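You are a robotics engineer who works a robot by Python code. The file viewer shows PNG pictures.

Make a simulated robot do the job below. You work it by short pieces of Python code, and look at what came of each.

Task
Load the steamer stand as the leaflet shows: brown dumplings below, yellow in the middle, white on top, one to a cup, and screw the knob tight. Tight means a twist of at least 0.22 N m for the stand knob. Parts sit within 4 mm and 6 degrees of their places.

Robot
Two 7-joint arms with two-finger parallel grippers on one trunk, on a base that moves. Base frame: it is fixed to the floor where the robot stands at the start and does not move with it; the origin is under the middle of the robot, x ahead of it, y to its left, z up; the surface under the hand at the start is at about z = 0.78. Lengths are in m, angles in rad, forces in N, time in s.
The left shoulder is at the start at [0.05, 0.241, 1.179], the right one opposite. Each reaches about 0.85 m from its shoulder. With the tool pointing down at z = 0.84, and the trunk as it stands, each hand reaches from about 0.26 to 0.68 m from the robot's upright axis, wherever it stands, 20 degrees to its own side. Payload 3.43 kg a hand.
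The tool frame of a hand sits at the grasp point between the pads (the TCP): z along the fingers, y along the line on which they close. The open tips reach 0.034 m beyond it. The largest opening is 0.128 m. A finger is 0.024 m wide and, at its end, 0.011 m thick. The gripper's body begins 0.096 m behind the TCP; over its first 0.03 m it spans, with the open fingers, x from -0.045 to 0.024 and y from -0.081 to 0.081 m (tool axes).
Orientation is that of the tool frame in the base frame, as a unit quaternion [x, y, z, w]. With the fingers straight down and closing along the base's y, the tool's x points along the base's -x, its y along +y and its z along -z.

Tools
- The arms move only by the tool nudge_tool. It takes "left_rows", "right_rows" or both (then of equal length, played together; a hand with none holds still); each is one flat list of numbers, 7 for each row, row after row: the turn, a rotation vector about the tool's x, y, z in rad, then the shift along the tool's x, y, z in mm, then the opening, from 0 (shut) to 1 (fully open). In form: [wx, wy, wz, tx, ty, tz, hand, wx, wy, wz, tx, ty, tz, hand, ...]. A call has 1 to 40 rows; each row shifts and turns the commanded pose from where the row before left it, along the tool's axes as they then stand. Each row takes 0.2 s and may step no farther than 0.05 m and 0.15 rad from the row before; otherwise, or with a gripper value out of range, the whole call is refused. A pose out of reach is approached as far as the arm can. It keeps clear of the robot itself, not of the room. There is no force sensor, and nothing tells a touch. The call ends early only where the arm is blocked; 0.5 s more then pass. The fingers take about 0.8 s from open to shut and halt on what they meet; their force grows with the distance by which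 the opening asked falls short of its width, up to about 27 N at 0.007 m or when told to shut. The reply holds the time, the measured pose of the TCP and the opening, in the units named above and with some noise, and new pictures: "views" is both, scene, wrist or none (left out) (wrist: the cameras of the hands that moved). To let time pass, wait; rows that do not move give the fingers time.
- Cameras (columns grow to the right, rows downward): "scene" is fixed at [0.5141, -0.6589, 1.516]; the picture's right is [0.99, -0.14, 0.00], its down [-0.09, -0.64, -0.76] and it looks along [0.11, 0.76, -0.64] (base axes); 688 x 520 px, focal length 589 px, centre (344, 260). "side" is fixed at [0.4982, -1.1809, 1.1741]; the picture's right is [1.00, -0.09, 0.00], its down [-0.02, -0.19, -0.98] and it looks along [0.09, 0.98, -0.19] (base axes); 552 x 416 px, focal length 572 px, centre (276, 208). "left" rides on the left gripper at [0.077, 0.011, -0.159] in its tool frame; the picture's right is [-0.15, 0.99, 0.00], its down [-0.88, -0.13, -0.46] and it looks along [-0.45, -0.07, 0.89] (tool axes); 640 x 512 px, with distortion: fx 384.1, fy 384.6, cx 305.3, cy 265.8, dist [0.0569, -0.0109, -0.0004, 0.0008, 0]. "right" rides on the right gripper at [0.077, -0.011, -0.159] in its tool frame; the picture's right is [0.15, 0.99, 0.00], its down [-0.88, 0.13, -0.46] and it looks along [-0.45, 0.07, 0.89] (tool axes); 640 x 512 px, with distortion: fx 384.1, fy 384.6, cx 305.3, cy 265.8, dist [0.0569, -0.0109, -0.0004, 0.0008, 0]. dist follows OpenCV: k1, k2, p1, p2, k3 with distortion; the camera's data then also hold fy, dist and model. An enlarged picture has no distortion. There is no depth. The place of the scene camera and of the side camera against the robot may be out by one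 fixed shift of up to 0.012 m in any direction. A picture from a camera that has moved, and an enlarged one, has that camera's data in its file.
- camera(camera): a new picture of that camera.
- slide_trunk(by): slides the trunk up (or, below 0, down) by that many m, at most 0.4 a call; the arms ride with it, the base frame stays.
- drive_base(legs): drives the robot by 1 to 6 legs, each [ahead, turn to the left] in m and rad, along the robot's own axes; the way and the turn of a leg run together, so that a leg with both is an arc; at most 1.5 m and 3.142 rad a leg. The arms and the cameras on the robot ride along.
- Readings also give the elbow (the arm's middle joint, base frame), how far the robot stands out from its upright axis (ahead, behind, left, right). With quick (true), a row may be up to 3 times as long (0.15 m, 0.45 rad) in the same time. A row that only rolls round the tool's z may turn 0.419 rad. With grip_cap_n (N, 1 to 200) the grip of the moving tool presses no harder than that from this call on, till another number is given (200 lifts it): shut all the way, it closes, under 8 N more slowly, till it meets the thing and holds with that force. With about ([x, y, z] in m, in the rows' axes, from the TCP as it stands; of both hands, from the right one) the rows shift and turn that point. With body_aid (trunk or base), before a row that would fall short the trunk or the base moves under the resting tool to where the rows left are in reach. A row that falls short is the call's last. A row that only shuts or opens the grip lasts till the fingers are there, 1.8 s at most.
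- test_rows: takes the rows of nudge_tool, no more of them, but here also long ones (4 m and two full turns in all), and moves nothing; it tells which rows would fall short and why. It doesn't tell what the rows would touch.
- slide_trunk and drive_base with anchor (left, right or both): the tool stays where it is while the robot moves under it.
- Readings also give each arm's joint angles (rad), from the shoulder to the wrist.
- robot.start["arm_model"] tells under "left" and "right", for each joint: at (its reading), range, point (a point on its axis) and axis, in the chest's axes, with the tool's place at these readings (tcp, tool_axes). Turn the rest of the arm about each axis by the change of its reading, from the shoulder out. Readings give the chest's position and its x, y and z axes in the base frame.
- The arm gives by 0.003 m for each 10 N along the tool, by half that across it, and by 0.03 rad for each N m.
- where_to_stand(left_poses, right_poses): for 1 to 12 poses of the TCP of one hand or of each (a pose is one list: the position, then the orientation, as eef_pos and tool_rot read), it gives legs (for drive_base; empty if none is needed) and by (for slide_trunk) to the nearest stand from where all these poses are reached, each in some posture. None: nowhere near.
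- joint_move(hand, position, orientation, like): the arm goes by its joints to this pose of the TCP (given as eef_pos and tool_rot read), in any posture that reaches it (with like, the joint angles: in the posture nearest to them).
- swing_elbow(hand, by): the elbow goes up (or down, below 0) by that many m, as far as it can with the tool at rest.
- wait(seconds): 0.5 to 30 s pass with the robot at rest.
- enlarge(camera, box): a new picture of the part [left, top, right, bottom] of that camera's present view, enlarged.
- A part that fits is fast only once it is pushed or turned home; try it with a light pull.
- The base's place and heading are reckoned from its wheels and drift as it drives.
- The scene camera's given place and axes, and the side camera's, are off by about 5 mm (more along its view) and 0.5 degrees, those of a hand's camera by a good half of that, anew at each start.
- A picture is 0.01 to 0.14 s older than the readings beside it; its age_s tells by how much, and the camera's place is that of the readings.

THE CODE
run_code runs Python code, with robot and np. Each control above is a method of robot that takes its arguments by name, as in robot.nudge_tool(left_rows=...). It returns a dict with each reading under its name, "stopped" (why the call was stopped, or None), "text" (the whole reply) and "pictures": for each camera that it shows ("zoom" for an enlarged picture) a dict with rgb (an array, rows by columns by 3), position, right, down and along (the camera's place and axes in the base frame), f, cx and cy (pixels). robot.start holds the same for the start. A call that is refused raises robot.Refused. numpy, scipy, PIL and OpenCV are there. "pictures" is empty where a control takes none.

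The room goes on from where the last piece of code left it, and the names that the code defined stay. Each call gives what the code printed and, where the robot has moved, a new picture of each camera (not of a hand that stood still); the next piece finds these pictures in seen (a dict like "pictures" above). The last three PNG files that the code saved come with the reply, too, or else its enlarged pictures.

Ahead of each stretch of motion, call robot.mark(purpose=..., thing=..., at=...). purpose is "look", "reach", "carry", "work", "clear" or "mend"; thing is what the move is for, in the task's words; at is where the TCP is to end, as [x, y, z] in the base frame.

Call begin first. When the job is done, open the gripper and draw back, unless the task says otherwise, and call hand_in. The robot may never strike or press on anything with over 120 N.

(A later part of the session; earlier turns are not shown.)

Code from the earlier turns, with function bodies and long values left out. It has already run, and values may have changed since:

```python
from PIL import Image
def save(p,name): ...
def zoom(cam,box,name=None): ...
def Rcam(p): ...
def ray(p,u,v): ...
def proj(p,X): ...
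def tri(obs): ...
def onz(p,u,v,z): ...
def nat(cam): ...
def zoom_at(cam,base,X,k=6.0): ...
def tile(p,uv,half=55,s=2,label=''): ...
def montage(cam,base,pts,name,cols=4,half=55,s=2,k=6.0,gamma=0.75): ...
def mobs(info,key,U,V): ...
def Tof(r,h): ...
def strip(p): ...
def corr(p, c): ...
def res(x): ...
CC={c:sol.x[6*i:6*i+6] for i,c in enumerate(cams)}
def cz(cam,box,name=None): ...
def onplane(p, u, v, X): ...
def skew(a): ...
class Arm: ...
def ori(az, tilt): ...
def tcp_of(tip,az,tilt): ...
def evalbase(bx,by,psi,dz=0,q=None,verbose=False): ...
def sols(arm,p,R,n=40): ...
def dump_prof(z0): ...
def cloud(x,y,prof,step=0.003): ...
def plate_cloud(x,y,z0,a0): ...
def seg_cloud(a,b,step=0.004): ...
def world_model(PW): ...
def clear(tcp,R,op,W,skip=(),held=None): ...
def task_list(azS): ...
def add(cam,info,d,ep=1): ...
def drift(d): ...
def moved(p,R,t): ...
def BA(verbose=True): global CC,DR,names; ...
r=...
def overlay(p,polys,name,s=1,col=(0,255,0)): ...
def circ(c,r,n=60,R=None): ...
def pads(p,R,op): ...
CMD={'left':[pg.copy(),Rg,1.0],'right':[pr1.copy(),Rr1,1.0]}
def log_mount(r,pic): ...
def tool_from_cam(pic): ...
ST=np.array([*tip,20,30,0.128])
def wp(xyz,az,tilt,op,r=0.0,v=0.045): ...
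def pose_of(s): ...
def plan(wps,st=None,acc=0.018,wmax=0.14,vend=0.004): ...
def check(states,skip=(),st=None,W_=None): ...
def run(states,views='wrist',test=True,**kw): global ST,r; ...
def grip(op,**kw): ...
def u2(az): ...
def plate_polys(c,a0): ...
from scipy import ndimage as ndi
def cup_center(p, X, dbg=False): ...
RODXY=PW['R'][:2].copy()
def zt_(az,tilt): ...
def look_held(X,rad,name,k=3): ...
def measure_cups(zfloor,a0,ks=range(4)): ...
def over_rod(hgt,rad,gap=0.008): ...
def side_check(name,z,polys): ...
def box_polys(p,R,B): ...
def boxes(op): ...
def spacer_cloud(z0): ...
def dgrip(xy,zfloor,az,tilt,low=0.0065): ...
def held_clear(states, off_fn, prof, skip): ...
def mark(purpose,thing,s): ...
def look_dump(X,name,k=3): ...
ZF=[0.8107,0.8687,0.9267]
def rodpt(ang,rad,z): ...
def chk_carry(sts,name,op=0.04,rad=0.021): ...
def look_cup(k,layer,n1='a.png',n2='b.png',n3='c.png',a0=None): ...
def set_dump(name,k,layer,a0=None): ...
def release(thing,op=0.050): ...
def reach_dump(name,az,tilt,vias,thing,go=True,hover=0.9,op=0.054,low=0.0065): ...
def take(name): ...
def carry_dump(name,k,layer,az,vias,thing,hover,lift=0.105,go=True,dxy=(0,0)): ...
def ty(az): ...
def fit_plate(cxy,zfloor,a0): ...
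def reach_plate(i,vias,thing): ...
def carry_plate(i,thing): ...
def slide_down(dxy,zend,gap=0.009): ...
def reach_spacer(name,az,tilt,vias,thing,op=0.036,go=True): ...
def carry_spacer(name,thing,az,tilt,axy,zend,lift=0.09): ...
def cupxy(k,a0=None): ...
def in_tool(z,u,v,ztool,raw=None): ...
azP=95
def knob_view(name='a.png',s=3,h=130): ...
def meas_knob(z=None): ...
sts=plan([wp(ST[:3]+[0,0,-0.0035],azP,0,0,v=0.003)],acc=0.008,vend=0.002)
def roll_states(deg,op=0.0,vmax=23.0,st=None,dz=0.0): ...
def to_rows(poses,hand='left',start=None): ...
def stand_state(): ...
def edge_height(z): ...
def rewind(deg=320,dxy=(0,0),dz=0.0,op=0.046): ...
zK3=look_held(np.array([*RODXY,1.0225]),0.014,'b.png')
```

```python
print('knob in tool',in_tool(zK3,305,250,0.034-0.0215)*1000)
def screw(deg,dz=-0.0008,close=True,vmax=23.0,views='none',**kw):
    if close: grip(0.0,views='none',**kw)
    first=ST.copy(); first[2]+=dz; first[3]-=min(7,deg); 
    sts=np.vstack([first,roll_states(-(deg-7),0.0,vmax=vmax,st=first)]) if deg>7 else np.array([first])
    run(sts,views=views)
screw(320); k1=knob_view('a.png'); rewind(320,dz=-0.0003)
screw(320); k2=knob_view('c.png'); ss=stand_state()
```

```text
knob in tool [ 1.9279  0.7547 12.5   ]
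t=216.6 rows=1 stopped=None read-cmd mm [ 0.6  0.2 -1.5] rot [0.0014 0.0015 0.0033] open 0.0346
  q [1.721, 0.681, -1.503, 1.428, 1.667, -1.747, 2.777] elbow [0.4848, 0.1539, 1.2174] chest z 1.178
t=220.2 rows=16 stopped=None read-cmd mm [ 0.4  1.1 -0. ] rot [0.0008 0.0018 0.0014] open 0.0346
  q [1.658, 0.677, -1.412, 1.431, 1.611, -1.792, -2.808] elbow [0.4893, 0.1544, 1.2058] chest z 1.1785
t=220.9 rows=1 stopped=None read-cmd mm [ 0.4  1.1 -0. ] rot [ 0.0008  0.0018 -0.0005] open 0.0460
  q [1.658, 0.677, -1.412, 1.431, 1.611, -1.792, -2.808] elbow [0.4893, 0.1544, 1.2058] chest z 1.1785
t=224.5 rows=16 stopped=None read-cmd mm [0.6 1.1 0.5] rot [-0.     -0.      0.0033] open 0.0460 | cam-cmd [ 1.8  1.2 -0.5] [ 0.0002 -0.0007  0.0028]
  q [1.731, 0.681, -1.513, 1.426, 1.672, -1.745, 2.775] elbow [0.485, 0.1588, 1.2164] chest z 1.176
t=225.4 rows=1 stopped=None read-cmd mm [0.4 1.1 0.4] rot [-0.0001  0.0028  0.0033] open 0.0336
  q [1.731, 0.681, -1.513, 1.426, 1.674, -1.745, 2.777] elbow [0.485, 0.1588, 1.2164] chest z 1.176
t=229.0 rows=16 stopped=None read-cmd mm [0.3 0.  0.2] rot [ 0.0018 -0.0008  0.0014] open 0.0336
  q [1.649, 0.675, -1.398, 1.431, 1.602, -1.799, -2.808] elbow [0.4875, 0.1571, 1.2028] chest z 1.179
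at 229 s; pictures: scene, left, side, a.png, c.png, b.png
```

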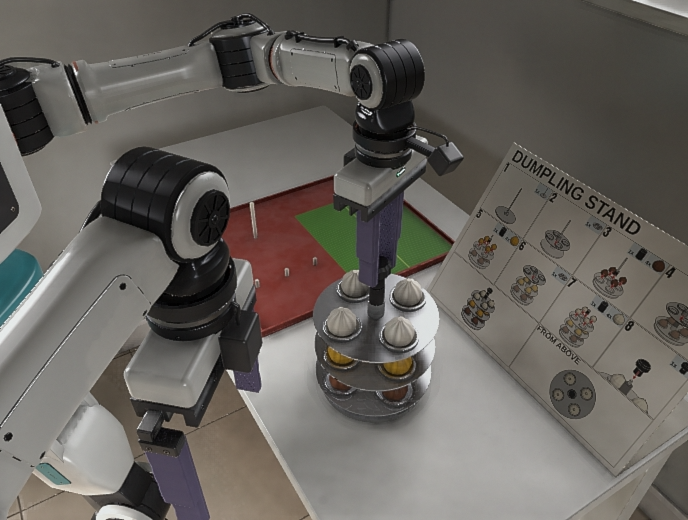

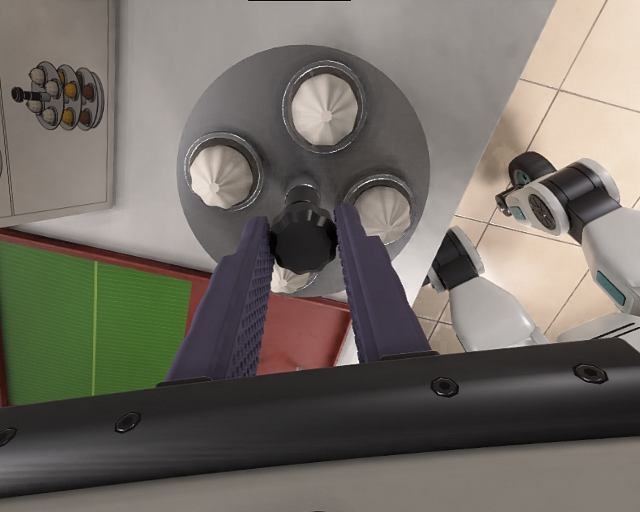

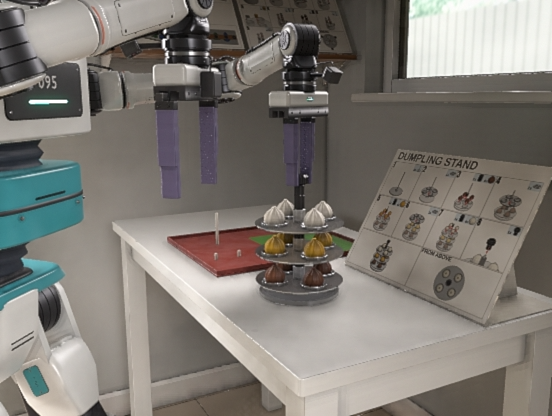

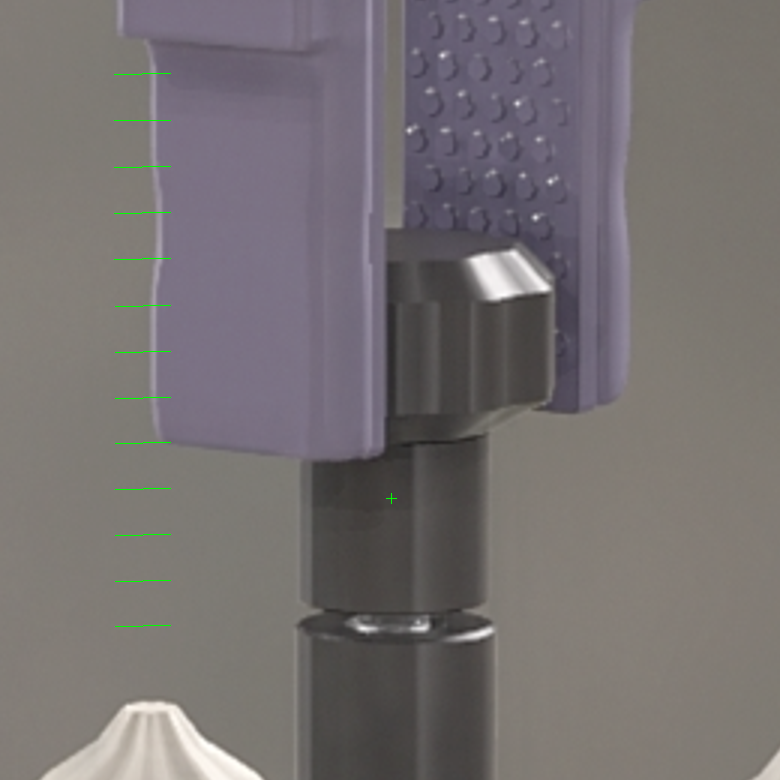

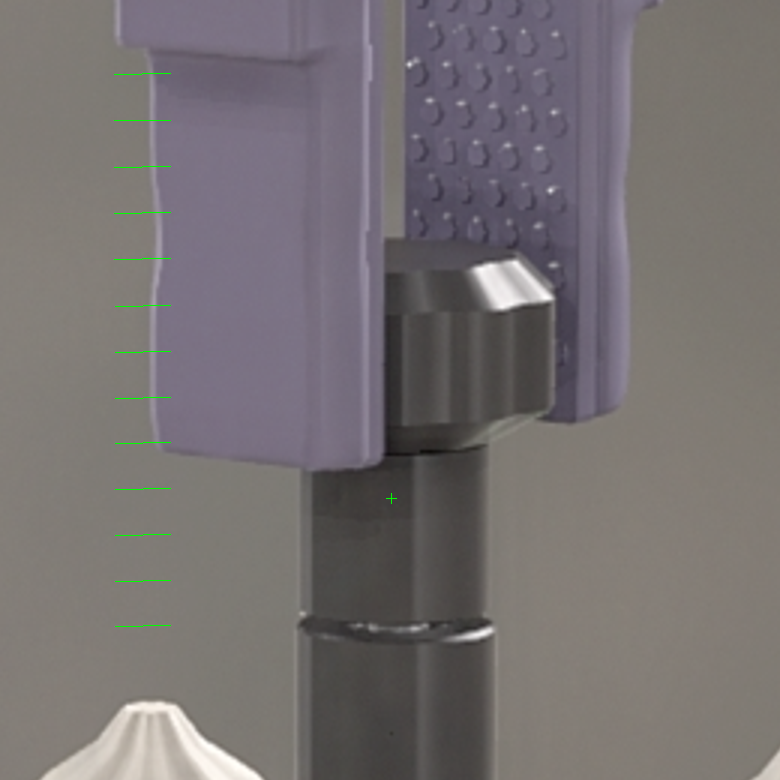

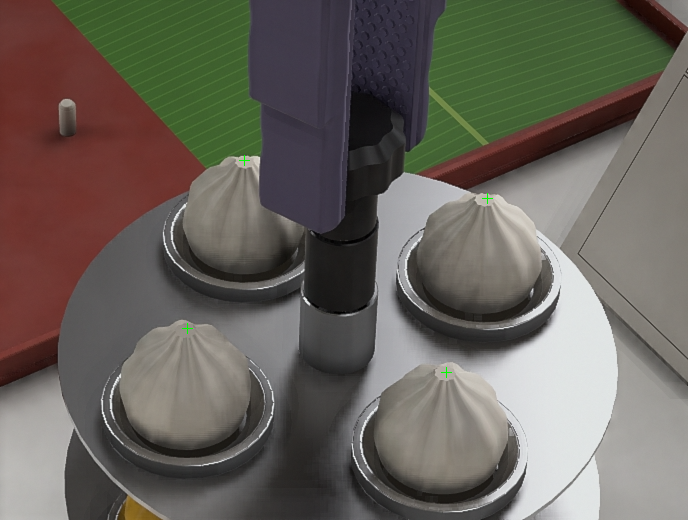

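```python
base_ref=zoom('side',[254,262,346,331]); top_ref=zoom('scene',[315,255,440,350])
rewind(320,dz=-0.0003)
screw(320); k3=knob_view('a.png')
rewind(320,dz=-0.0002); k4=knob_view('b.png')
base1=zoom('side',[254,262,346,331]); save(base1,'c.png')
print(np.abs(base1['rgb'].astype(float)-base_ref['rgb']).mean())
```

```text
t=229.8 rows=1 stopped=None read-cmd mm [0.3 0.  0.1] rot [ 0.0018 -0.0008 -0.0005] open 0.0458
  q [1.649, 0.675, -1.398, 1.431, 1.602, -1.799, -2.808] elbow [0.4875, 0.1571, 1.2028] chest z 1.179
t=233.4 rows=16 stopped=None read-cmd mm [0.7 0.  0.2] rot [0.0028 0.0001 0.0018] open 0.0458 | cam-cmd [ 0.4  1.1 -0.5] [0.0023 0.0013 0.0011]
  q [1.738, 0.679, -1.529, 1.426, 1.679, -1.737, 2.773] elbow [0.4851, 0.1564, 1.2186] chest z 1.1759
t=234.3 rows=1 stopped=None read-cmd mm [ 0.4 -0.1  0.2] rot [0.0028 0.0001 0.0018] open 0.0340
  q [1.738, 0.679, -1.529, 1.426, 1.679, -1.738, 2.775] elbow [0.4851, 0.1564, 1.2186] chest z 1.176
t=238.5 rows=16 stopped=None read-cmd mm [-0.1  0.6 -0.8] rot [ 0.0015  0.0037 -0.0031] open 0.0340
  q [1.662, 0.675, -1.421, 1.429, 1.614, -1.789, -2.81] elbow [0.4873, 0.157, 1.2036] chest z 1.1793
t=239.9 rows=1 stopped=None read-cmd mm [-0.1  0.5 -0.8] rot [ 0.0015  0.0037 -0.0031] open 0.0462
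  q [1.66, 0.675, -1.421, 1.428, 1.613, -1.789, -2.81] elbow [0.4873, 0.157, 1.2036] chest z 1.1793
t=243.5 rows=16 stopped=None read-cmd mm [-0.1  0.4 -1. ] rot [0.0028 0.0001 0.0047] open 0.0462 | cam-cmd [ 1.2  1.4 -0.5] [0.0034 0.0008 0.0064]
  q [1.721, 0.679, -1.515, 1.429, 1.665, -1.74, 2.78] elbow [0.4845, 0.1567, 1.216] chest z 1.1793
0.9044238898179116
at 244 s; pictures: scene, left, side, a.png, b.png, c.png
```

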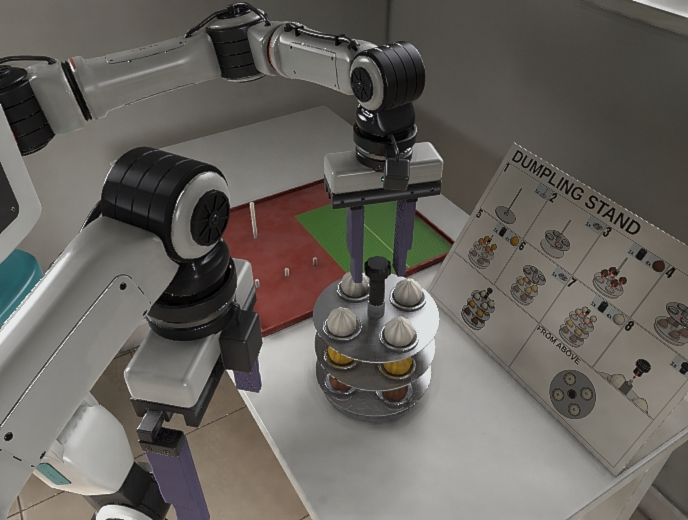

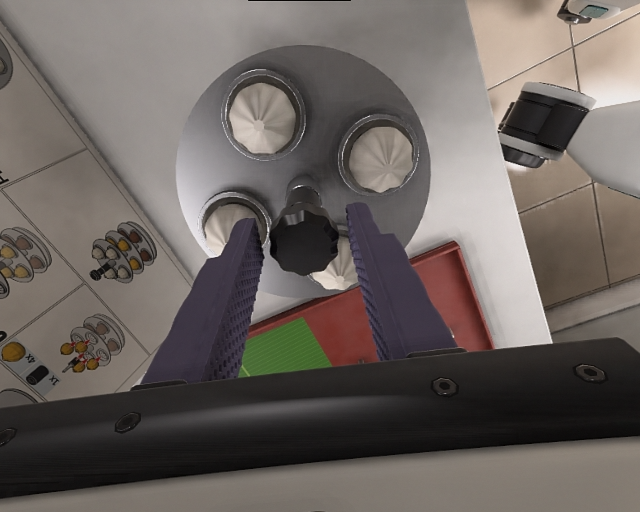

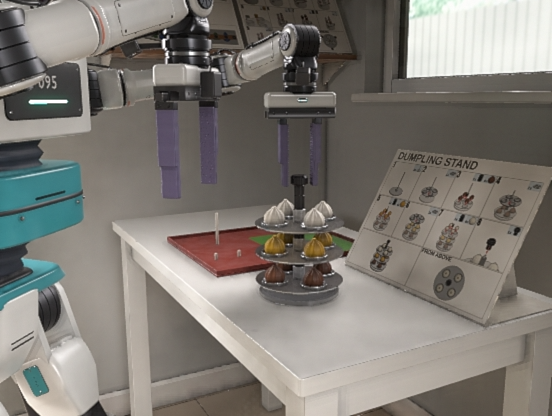

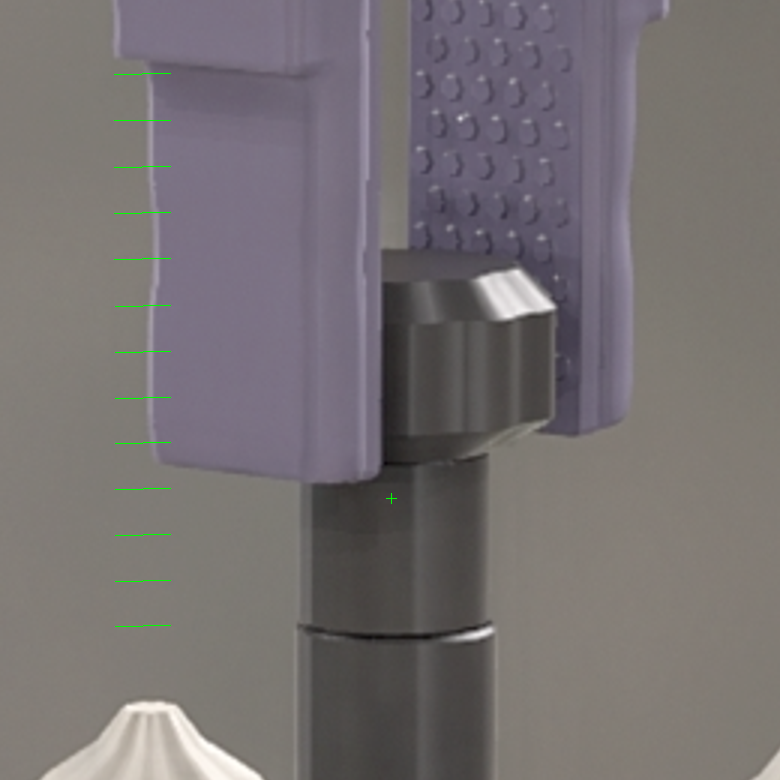

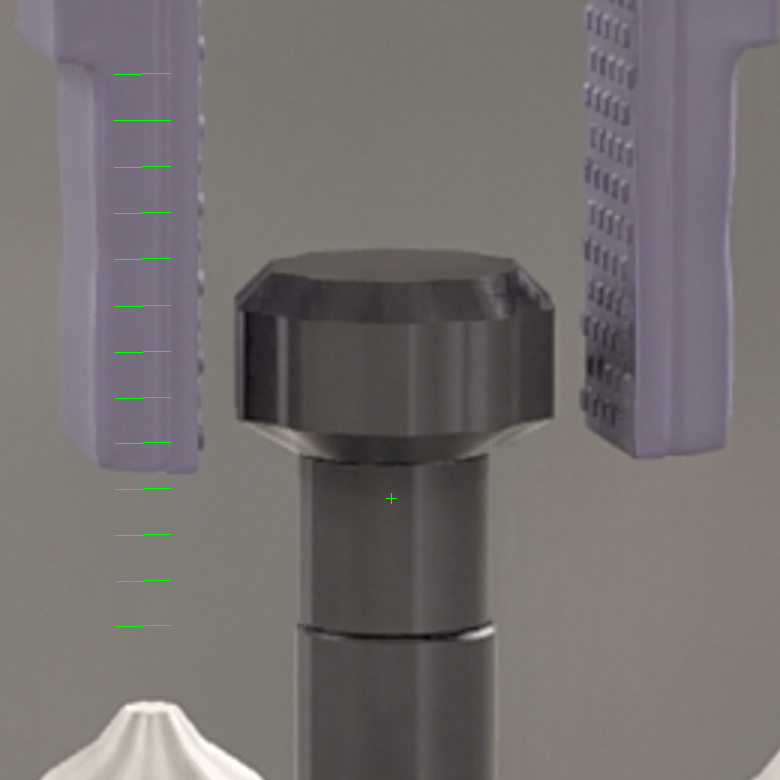

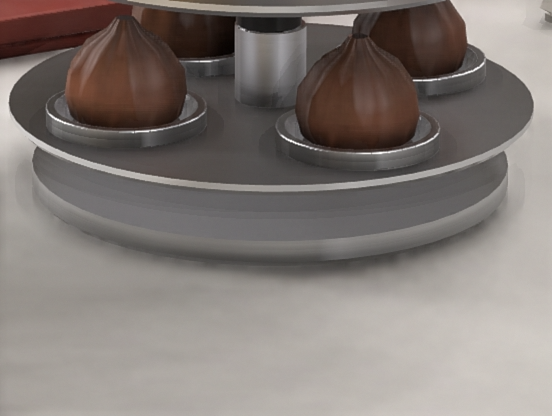

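```python
def knob_hand():
    z=zoom('left',[250,200,357,285]); return z
def lobe_phase(z):
    # phase of the ten lobes from the outline of the knob's top face, in the tool frame
    raw=r['pictures']['left']; zc=corr(z,CC['left']); pt,Rt=tool_from_cam(raw)
    g=ndi.gaussian_filter(z['rgb'].astype(float).mean(2),1.2); gm=np.hypot(*np.gradient(g))
    a=np.radians(np.arange(0,360,2)); best=None
    for cx in np.arange(-0.001,0.0036,0.0005):
      for cy in np.arange(-0.001,0.0021,0.0005):
        for ph in np.arange(0,36,1.0):
            rr=0.0135+0.00055*np.cos(10*(a-np.radians(ph)))
            P=pt+Rt.apply(np.c_[cx+rr*np.cos(a),cy+rr*np.sin(a),np.full(len(a),0.0125)]); uv=proj(zc,P)
            s=np.minimum(ndi.map_coordinates(gm,[uv[:,1],uv[:,0]],order=1),2.0).mean()
            if best is None or s>best[0]: best=(round(s,3),round(cx*1000,1),round(cy*1000,1),ph)
    return best
TL=[]
def tstep(deg,dz=0.0):
    if deg>30:
        first=ST.copy(); first[2]+=dz; first[3]-=7; sts=np.vstack([first,roll_states(-(deg-7),0.0,vmax=16,st=first)])
    else:
        n=max(2,int(np.ceil(deg/7.5))); sts=np.array([ST+np.array([0,0,dz,-deg,0,0])*(i+1)/n for i in range(n)])
    run(sts)
    p,R=Tof(r,'left'); p2,R2=tool_from_cam(r['pictures']['left']); Rc=pose_of(ST)[1]
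    lag=0.5*((R*Rc.inv()).as_rotvec()[2]+(R2*Rc.inv()).as_rotvec()[2])
    kh=knob_hand(); b=zoom('side',[254,262,346,331]); t=zoom('scene',[315,255,440,350])
    db=np.abs(b['rgb'].astype(float)-base1['rgb']).mean(2); 
    TL.append(dict(az=ST[3],lag=lag,kh=kh,b=b,t=t,q=r['left_joint angles']))
    print('az %.0f lag %.4f base diff %.2f'%(ST[3],lag,db[170:270].mean()),'lobes',lobe_phase(kh))
    im=Image.new('RGB',(1280,512)); 
    for i,k in enumerate((kh0,kh)): im.paste(Image.fromarray((255*(k['rgb']/255)**0.55).astype(np.uint8)),(640*i,0))
    im.save('a.png'); knob_view('c.png'); stand_state()
grip(0.0,grip_cap_n=18)
kh0=knob_hand(); print('lobes',lobe_phase(kh0))
tstep(110,dz=-0.0015)
```

```text
t=244.6 rows=1 stopped=None read-cmd mm [-0.2  0.4 -0.9] rot [ 0.0027  0.0029 -0.001 ] open 0.0346 | cam-cmd [ 0.   1.5 -0.9] [ 0.0037  0.0026 -0.0027]
  q [1.719, 0.679, -1.513, 1.429, 1.665, -1.74, 2.772] elbow [0.4845, 0.1567, 1.216] chest z 1.1793
lobes (np.float64(0.928), np.float64(1.5), np.float64(0.5), np.float64(12.0))
t=246.8 rows=9 stopped=None read-cmd mm [0.7 0.8 0.8] rot [ 0.0015 -0.0042 -0.003 ] open 0.0346 | cam-cmd [-0.1 -1.4  0.5] [-0.0007 -0.0039 -0.0022]
  q [1.684, 0.682, -1.457, 1.44, 1.63, -1.763, 0.859] elbow [0.4875, 0.1552, 1.2102] chest z 1.179
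az -15 lag -0.0026 base diff 0.95 lobes (np.float64(1.243), np.float64(2.0), np.float64(0.5), np.float64(9.0))
at 247 s; pictures: scene, left, side, a.png, c.png, b.png
```

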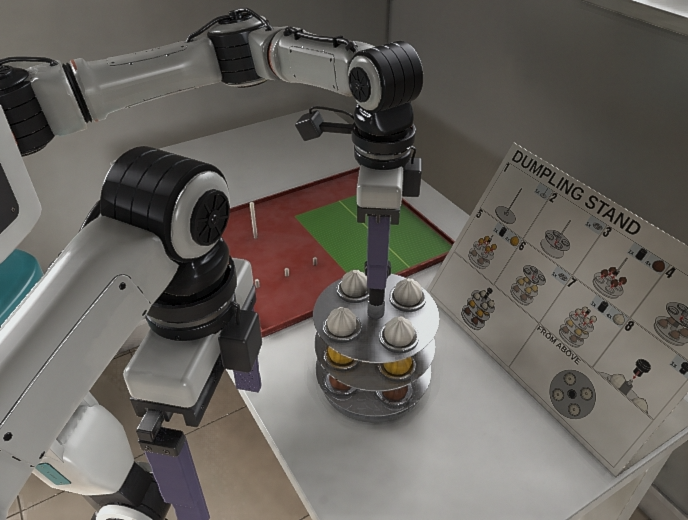

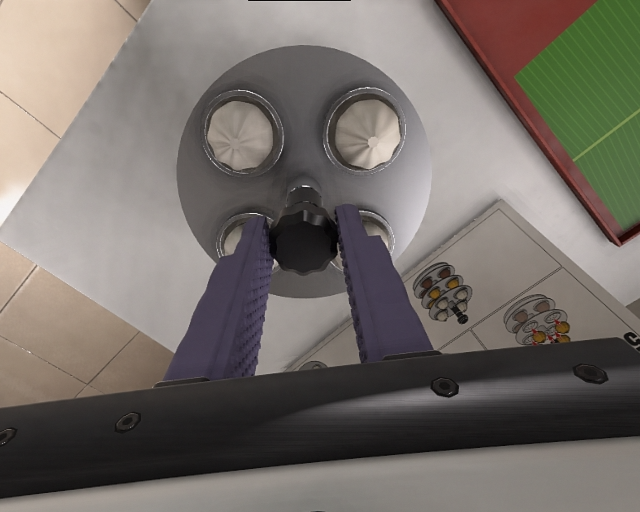

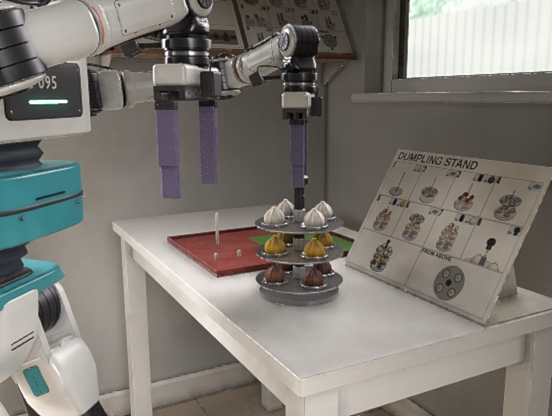

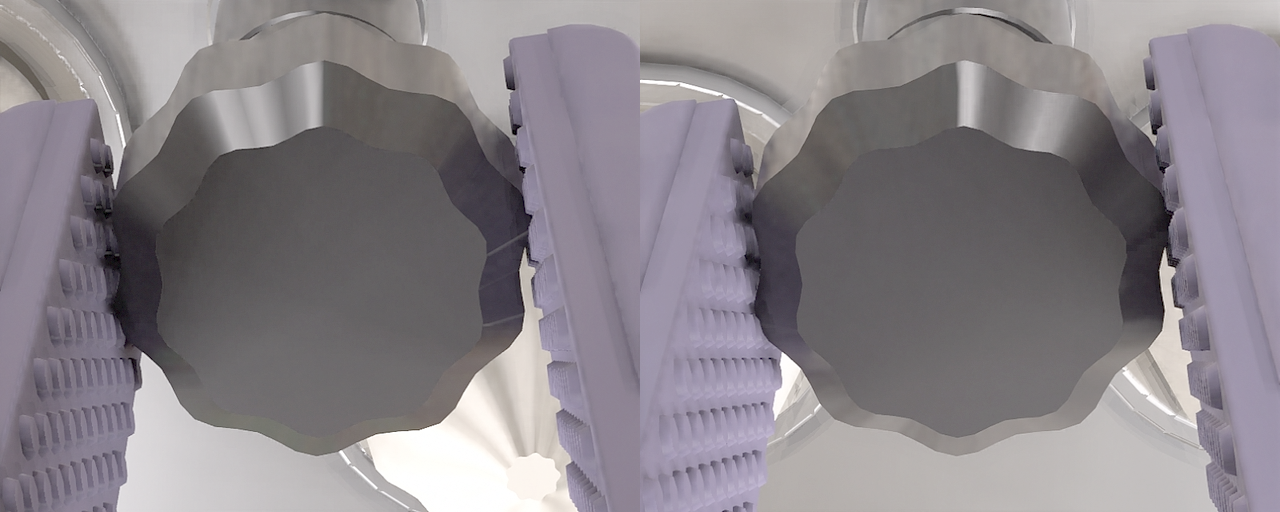

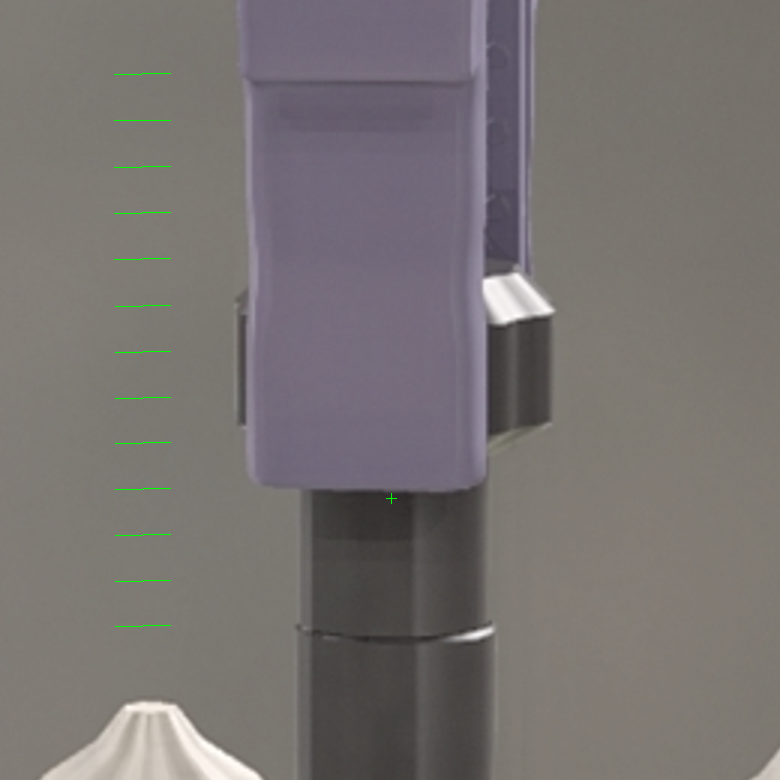

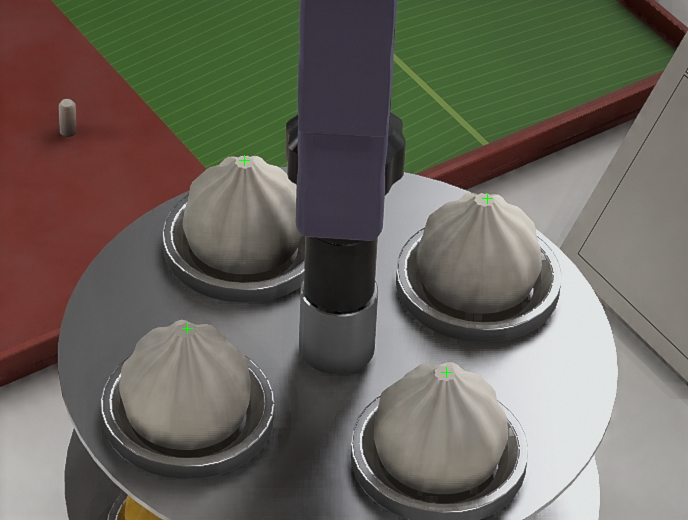

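```python
tstep(28)
```

```text
t=247.9 rows=4 stopped=None read-cmd mm [0.8 0.9 0.7] rot [-0.0007 -0.0019 -0.0012] open 0.0346 | cam-cmd [-0.2  0.8  0. ] [ 0.0022  0.0003 -0.0024]
  q [1.689, 0.681, -1.464, 1.433, 1.639, -1.763, 0.367] elbow [0.4862, 0.1574, 1.2107] chest z 1.1778
az -43 lag -0.0018 base diff 0.94 lobes (np.float64(1.234), np.float64(2.0), np.float64(0.5), np.float64(8.0))
at 248 s; pictures: scene, left, side, a.png, c.png, b.png
```

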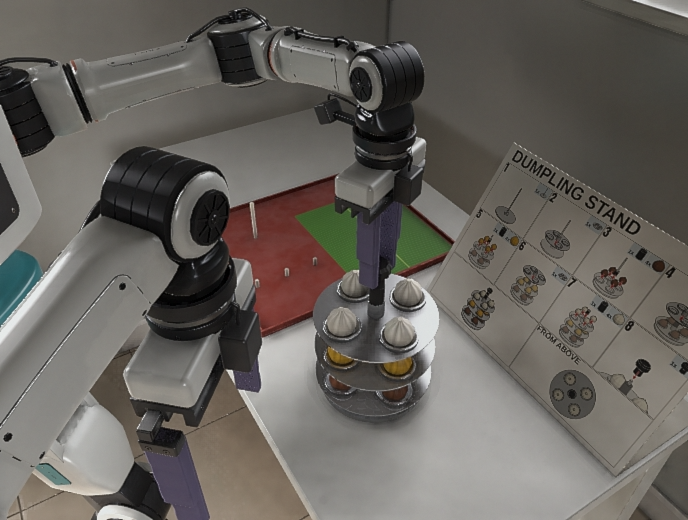

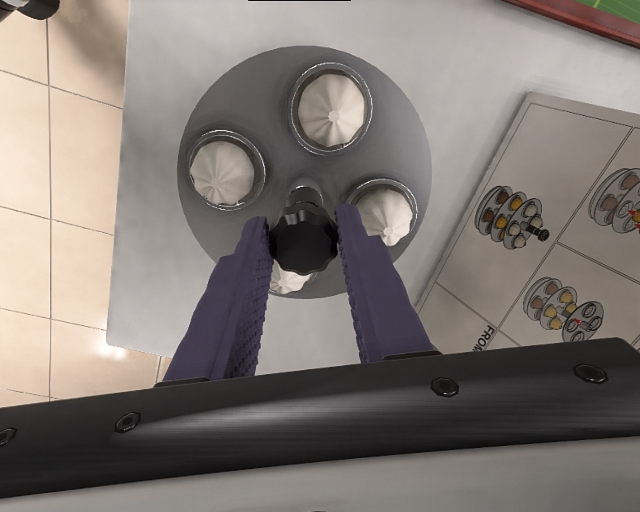

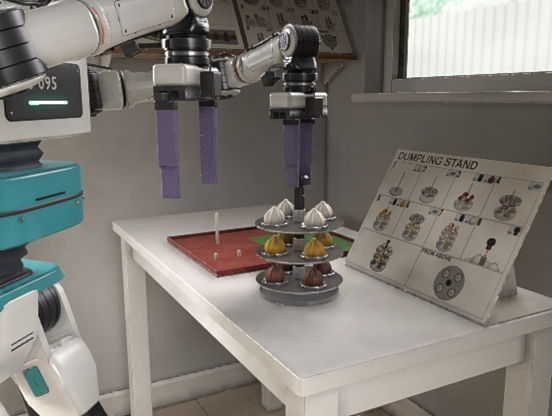

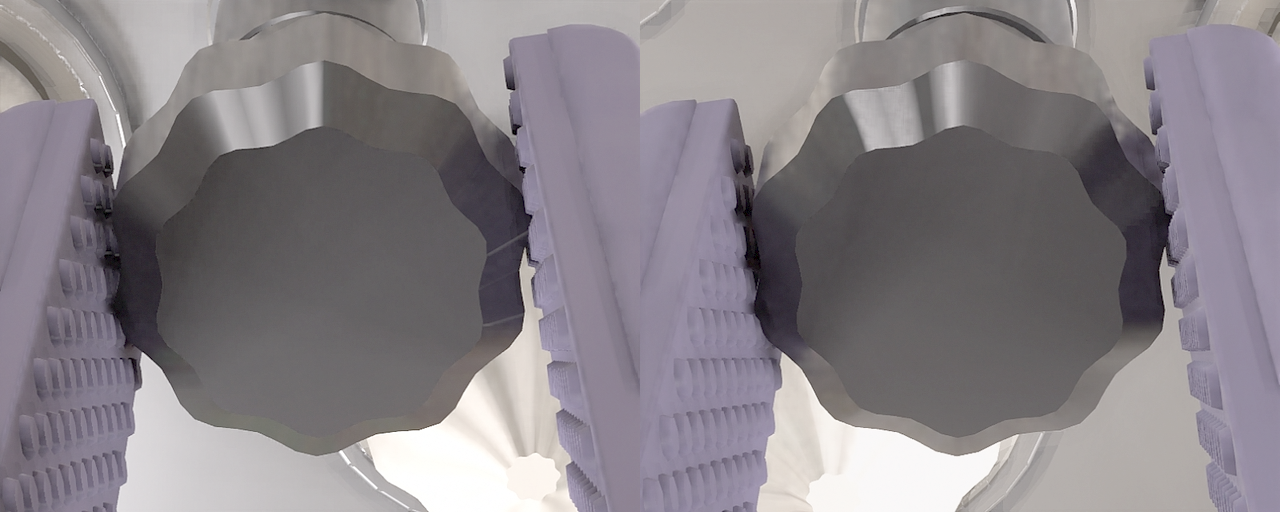

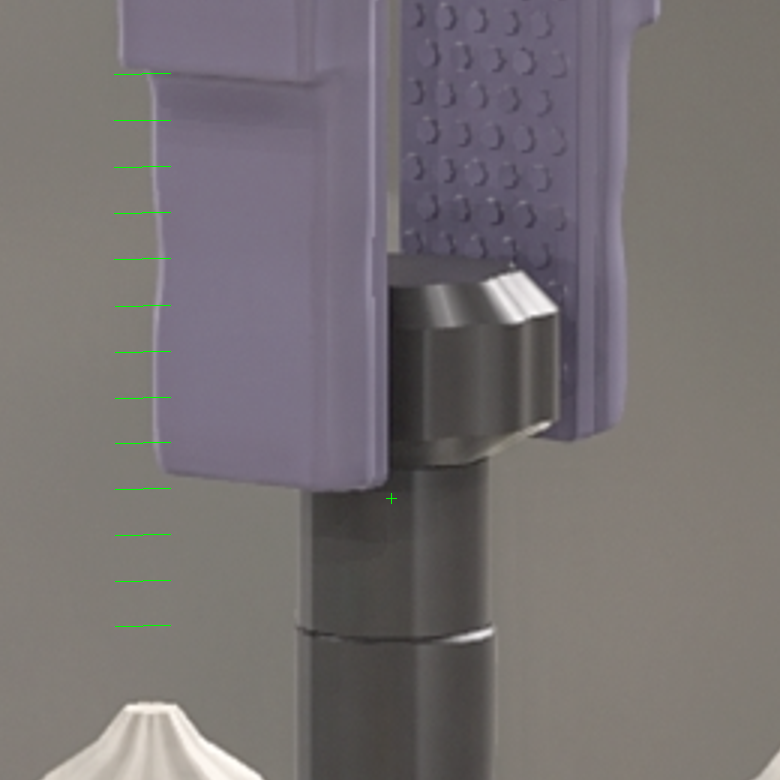

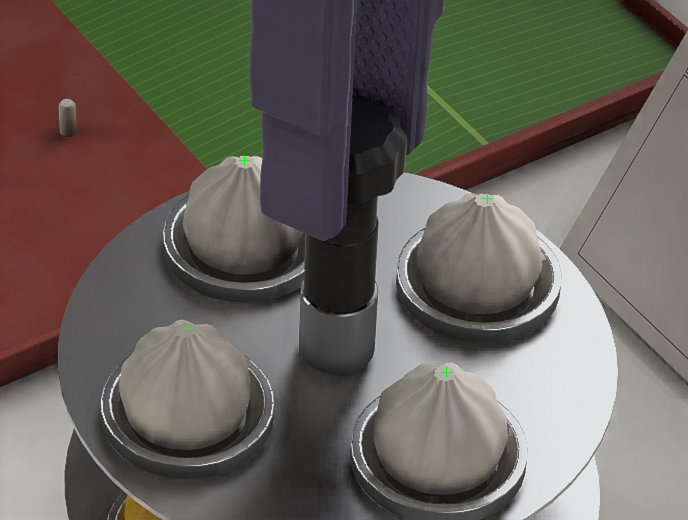

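```python
tstep(28)
```

```text
t=249.0 rows=4 stopped=None read-cmd mm [0.8 0.9 0.7] rot [ 0.0016 -0.0012  0.0038] open 0.0346 | cam-cmd [-0.8 -0.8  0.8] [0.0013 0.0003 0.0038]
  q [1.686, 0.682, -1.464, 1.435, 1.635, -1.761, -0.115] elbow [0.4862, 0.1574, 1.2107] chest z 1.1794
az -71 lag 0.0038 base diff 0.92 lobes (np.float64(1.259), np.float64(1.5), np.float64(0.5), np.float64(9.0))
at 249 s; pictures: scene, left, side, a.png, c.png, b.png
```

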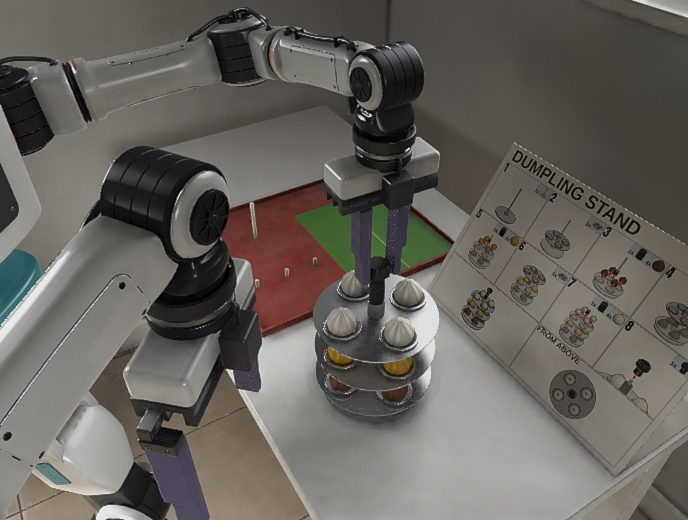

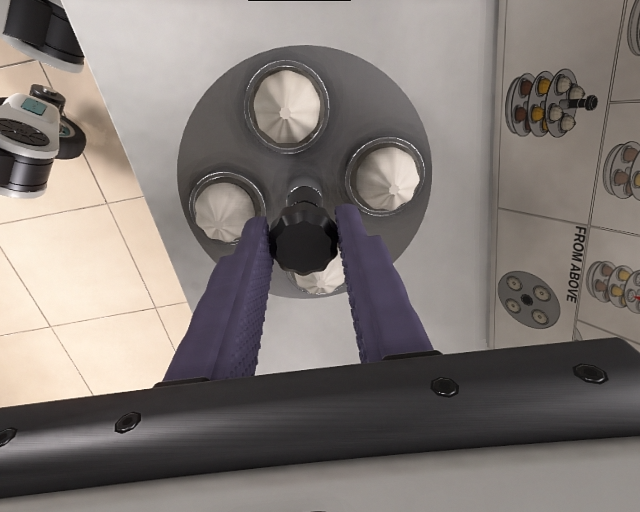

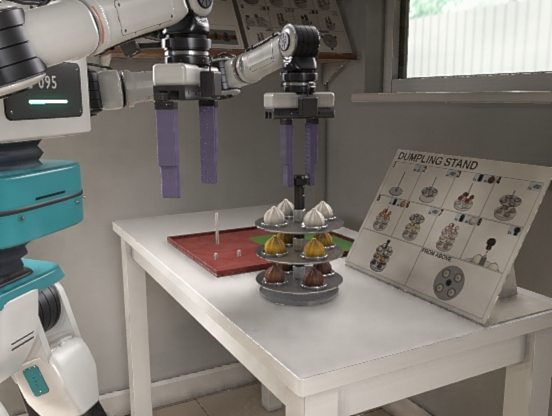

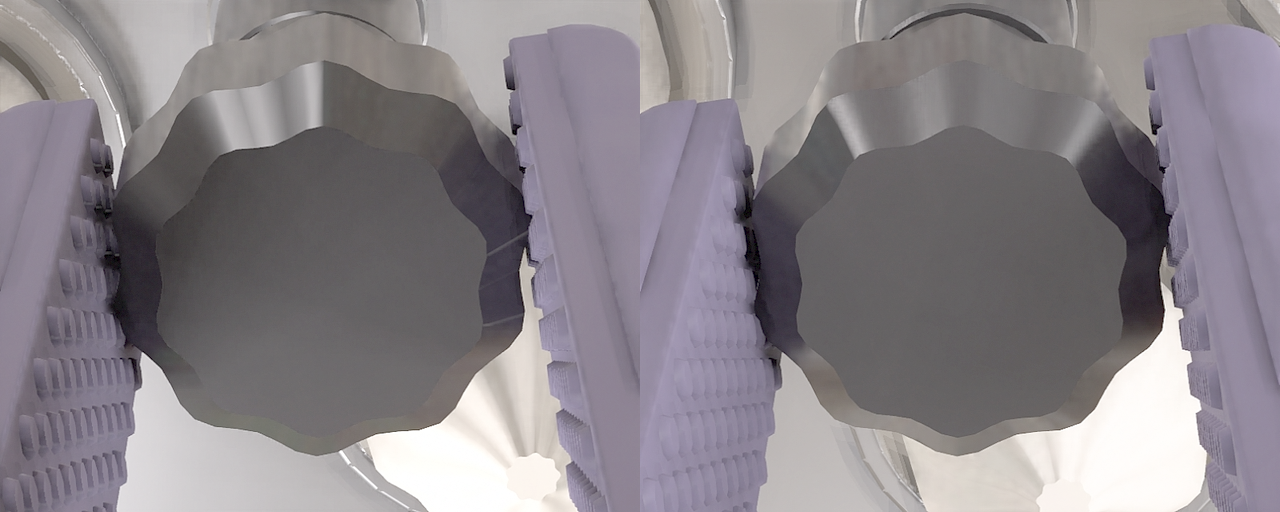

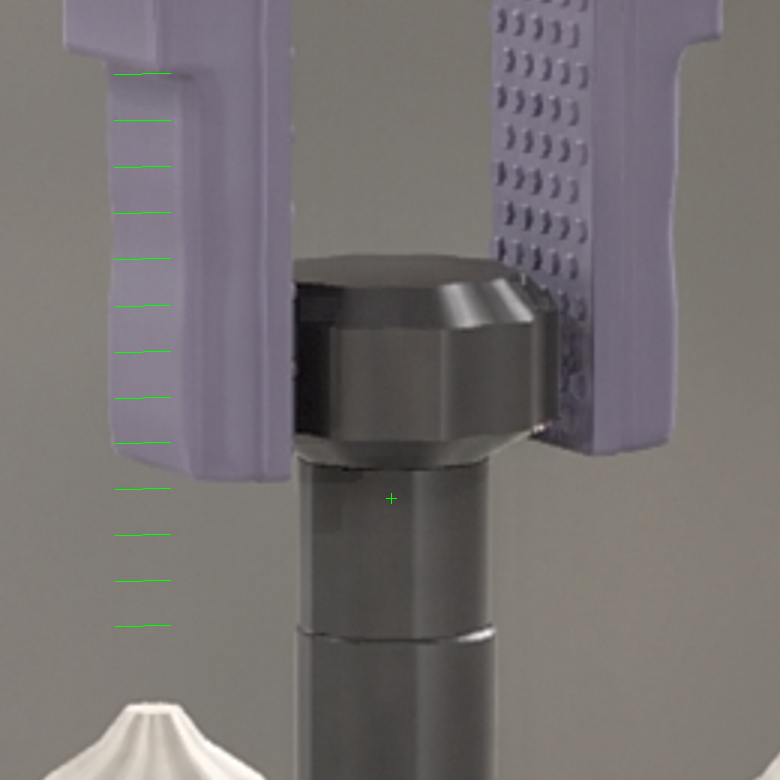

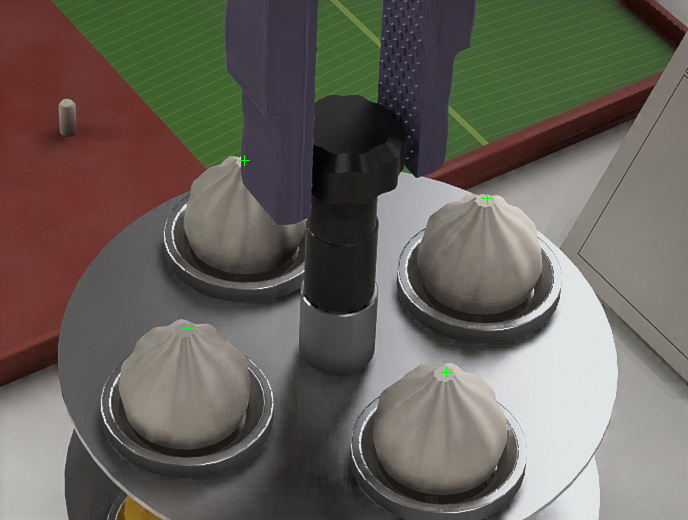

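```python
tstep(20)
```

```text
t=250.1 rows=3 stopped=None read-cmd mm [0.8 1.  0.4] rot [-0.     -0.0028  0.009 ] open 0.0342 | cam-cmd [-1.2  0.2  0.4] [-0.0025 -0.002   0.0075]
  q [1.674, 0.681, -1.443, 1.436, 1.625, -1.77, -0.461] elbow [0.4855, 0.1552, 1.206] chest z 1.1793
az -91 lag 0.0082 base diff 0.99 lobes (np.float64(1.415), np.float64(1.5), np.float64(0.5), np.float64(3.0))
at 250 s; pictures: scene, left, side, a.png, c.png, b.png
```

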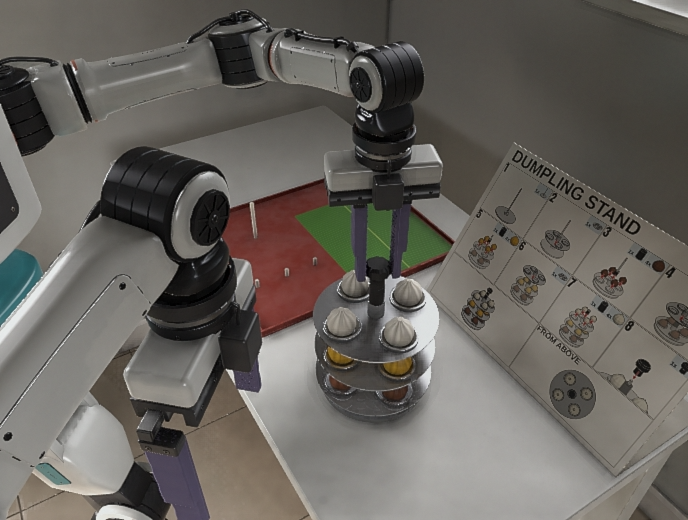

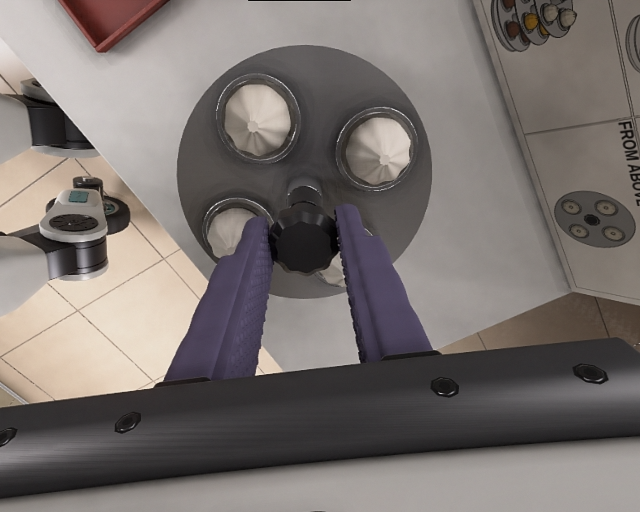

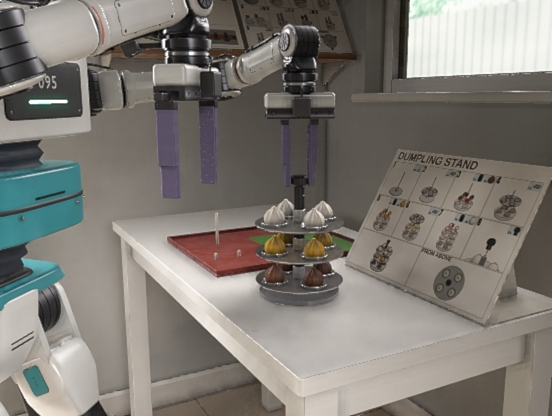

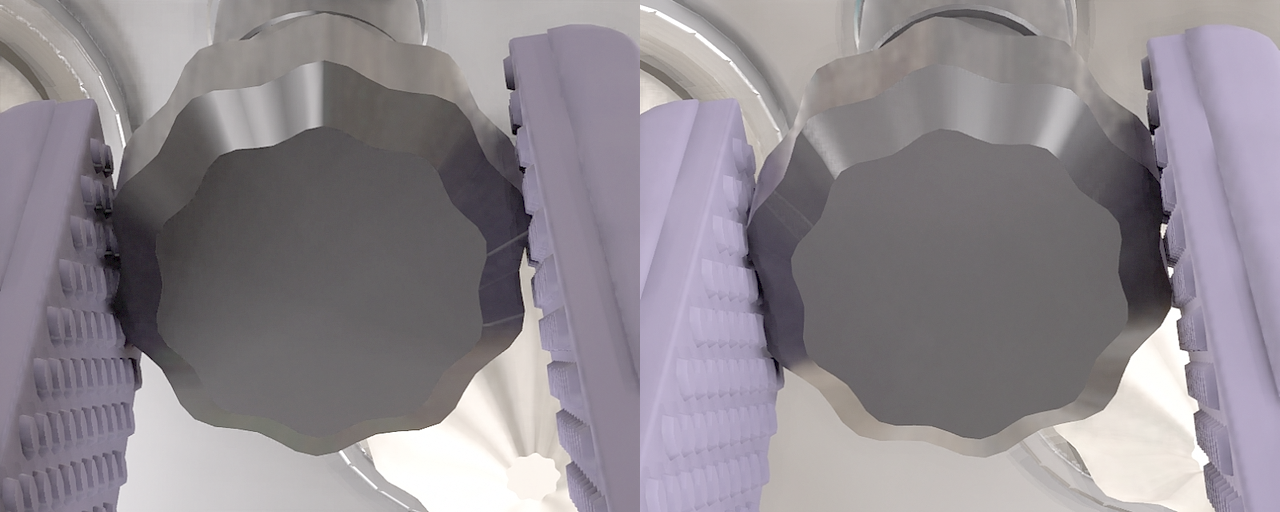

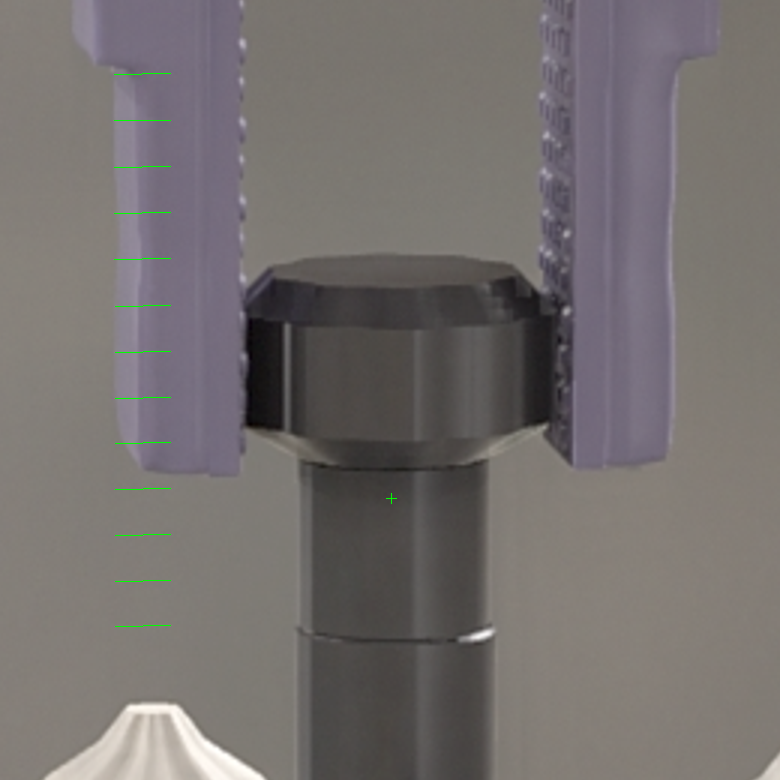

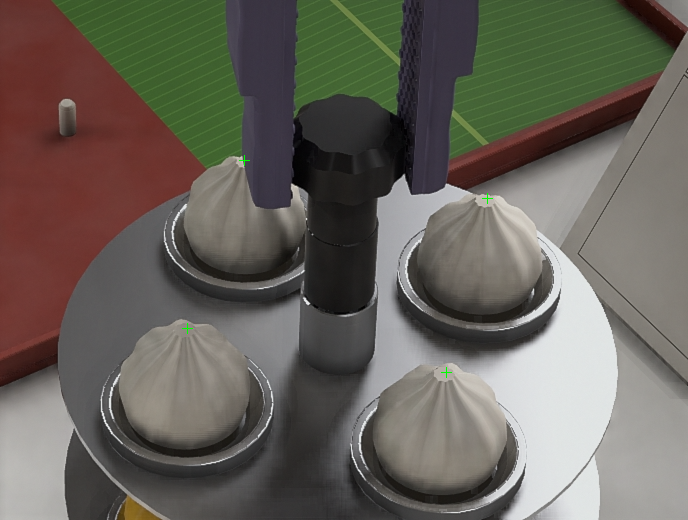

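```python
grip(0.0,grip_cap_n=200)
kh0=knob_hand(); print('lobes',lobe_phase(kh0))
tstep(20)
```

```text
t=250.6 rows=1 stopped=None read-cmd mm [0.8 1.1 0.3] rot [-0.0014 -0.0014  0.0005] open 0.0341 | cam-cmd [0.1 1.5 0.6] [-0.0002  0.      0.0001]
  q [1.674, 0.682, -1.443, 1.436, 1.623, -1.77, -0.468] elbow [0.4855, 0.1552, 1.206] chest z 1.1793
lobes (np.float64(1.41), np.float64(1.5), np.float64(0.5), np.float64(2.0))
t=251.8 rows=3 stopped=None read-cmd mm [1.  1.3 0.3] rot [0.     0.     0.0155] open 0.0337 | cam-cmd [-0.9  2.5 -0.2] [-0.0019  0.0004  0.0159]
  q [1.662, 0.679, -1.426, 1.435, 1.613, -1.78, -0.803] elbow [0.4828, 0.1589, 1.2055] chest z 1.1793
az -111 lag 0.0157 base diff 1.14 lobes (np.float64(1.493), np.float64(1.0), np.float64(0.5), np.float64(33.0))
at 252 s; pictures: scene, left, side, a.png, c.png, b.png
```

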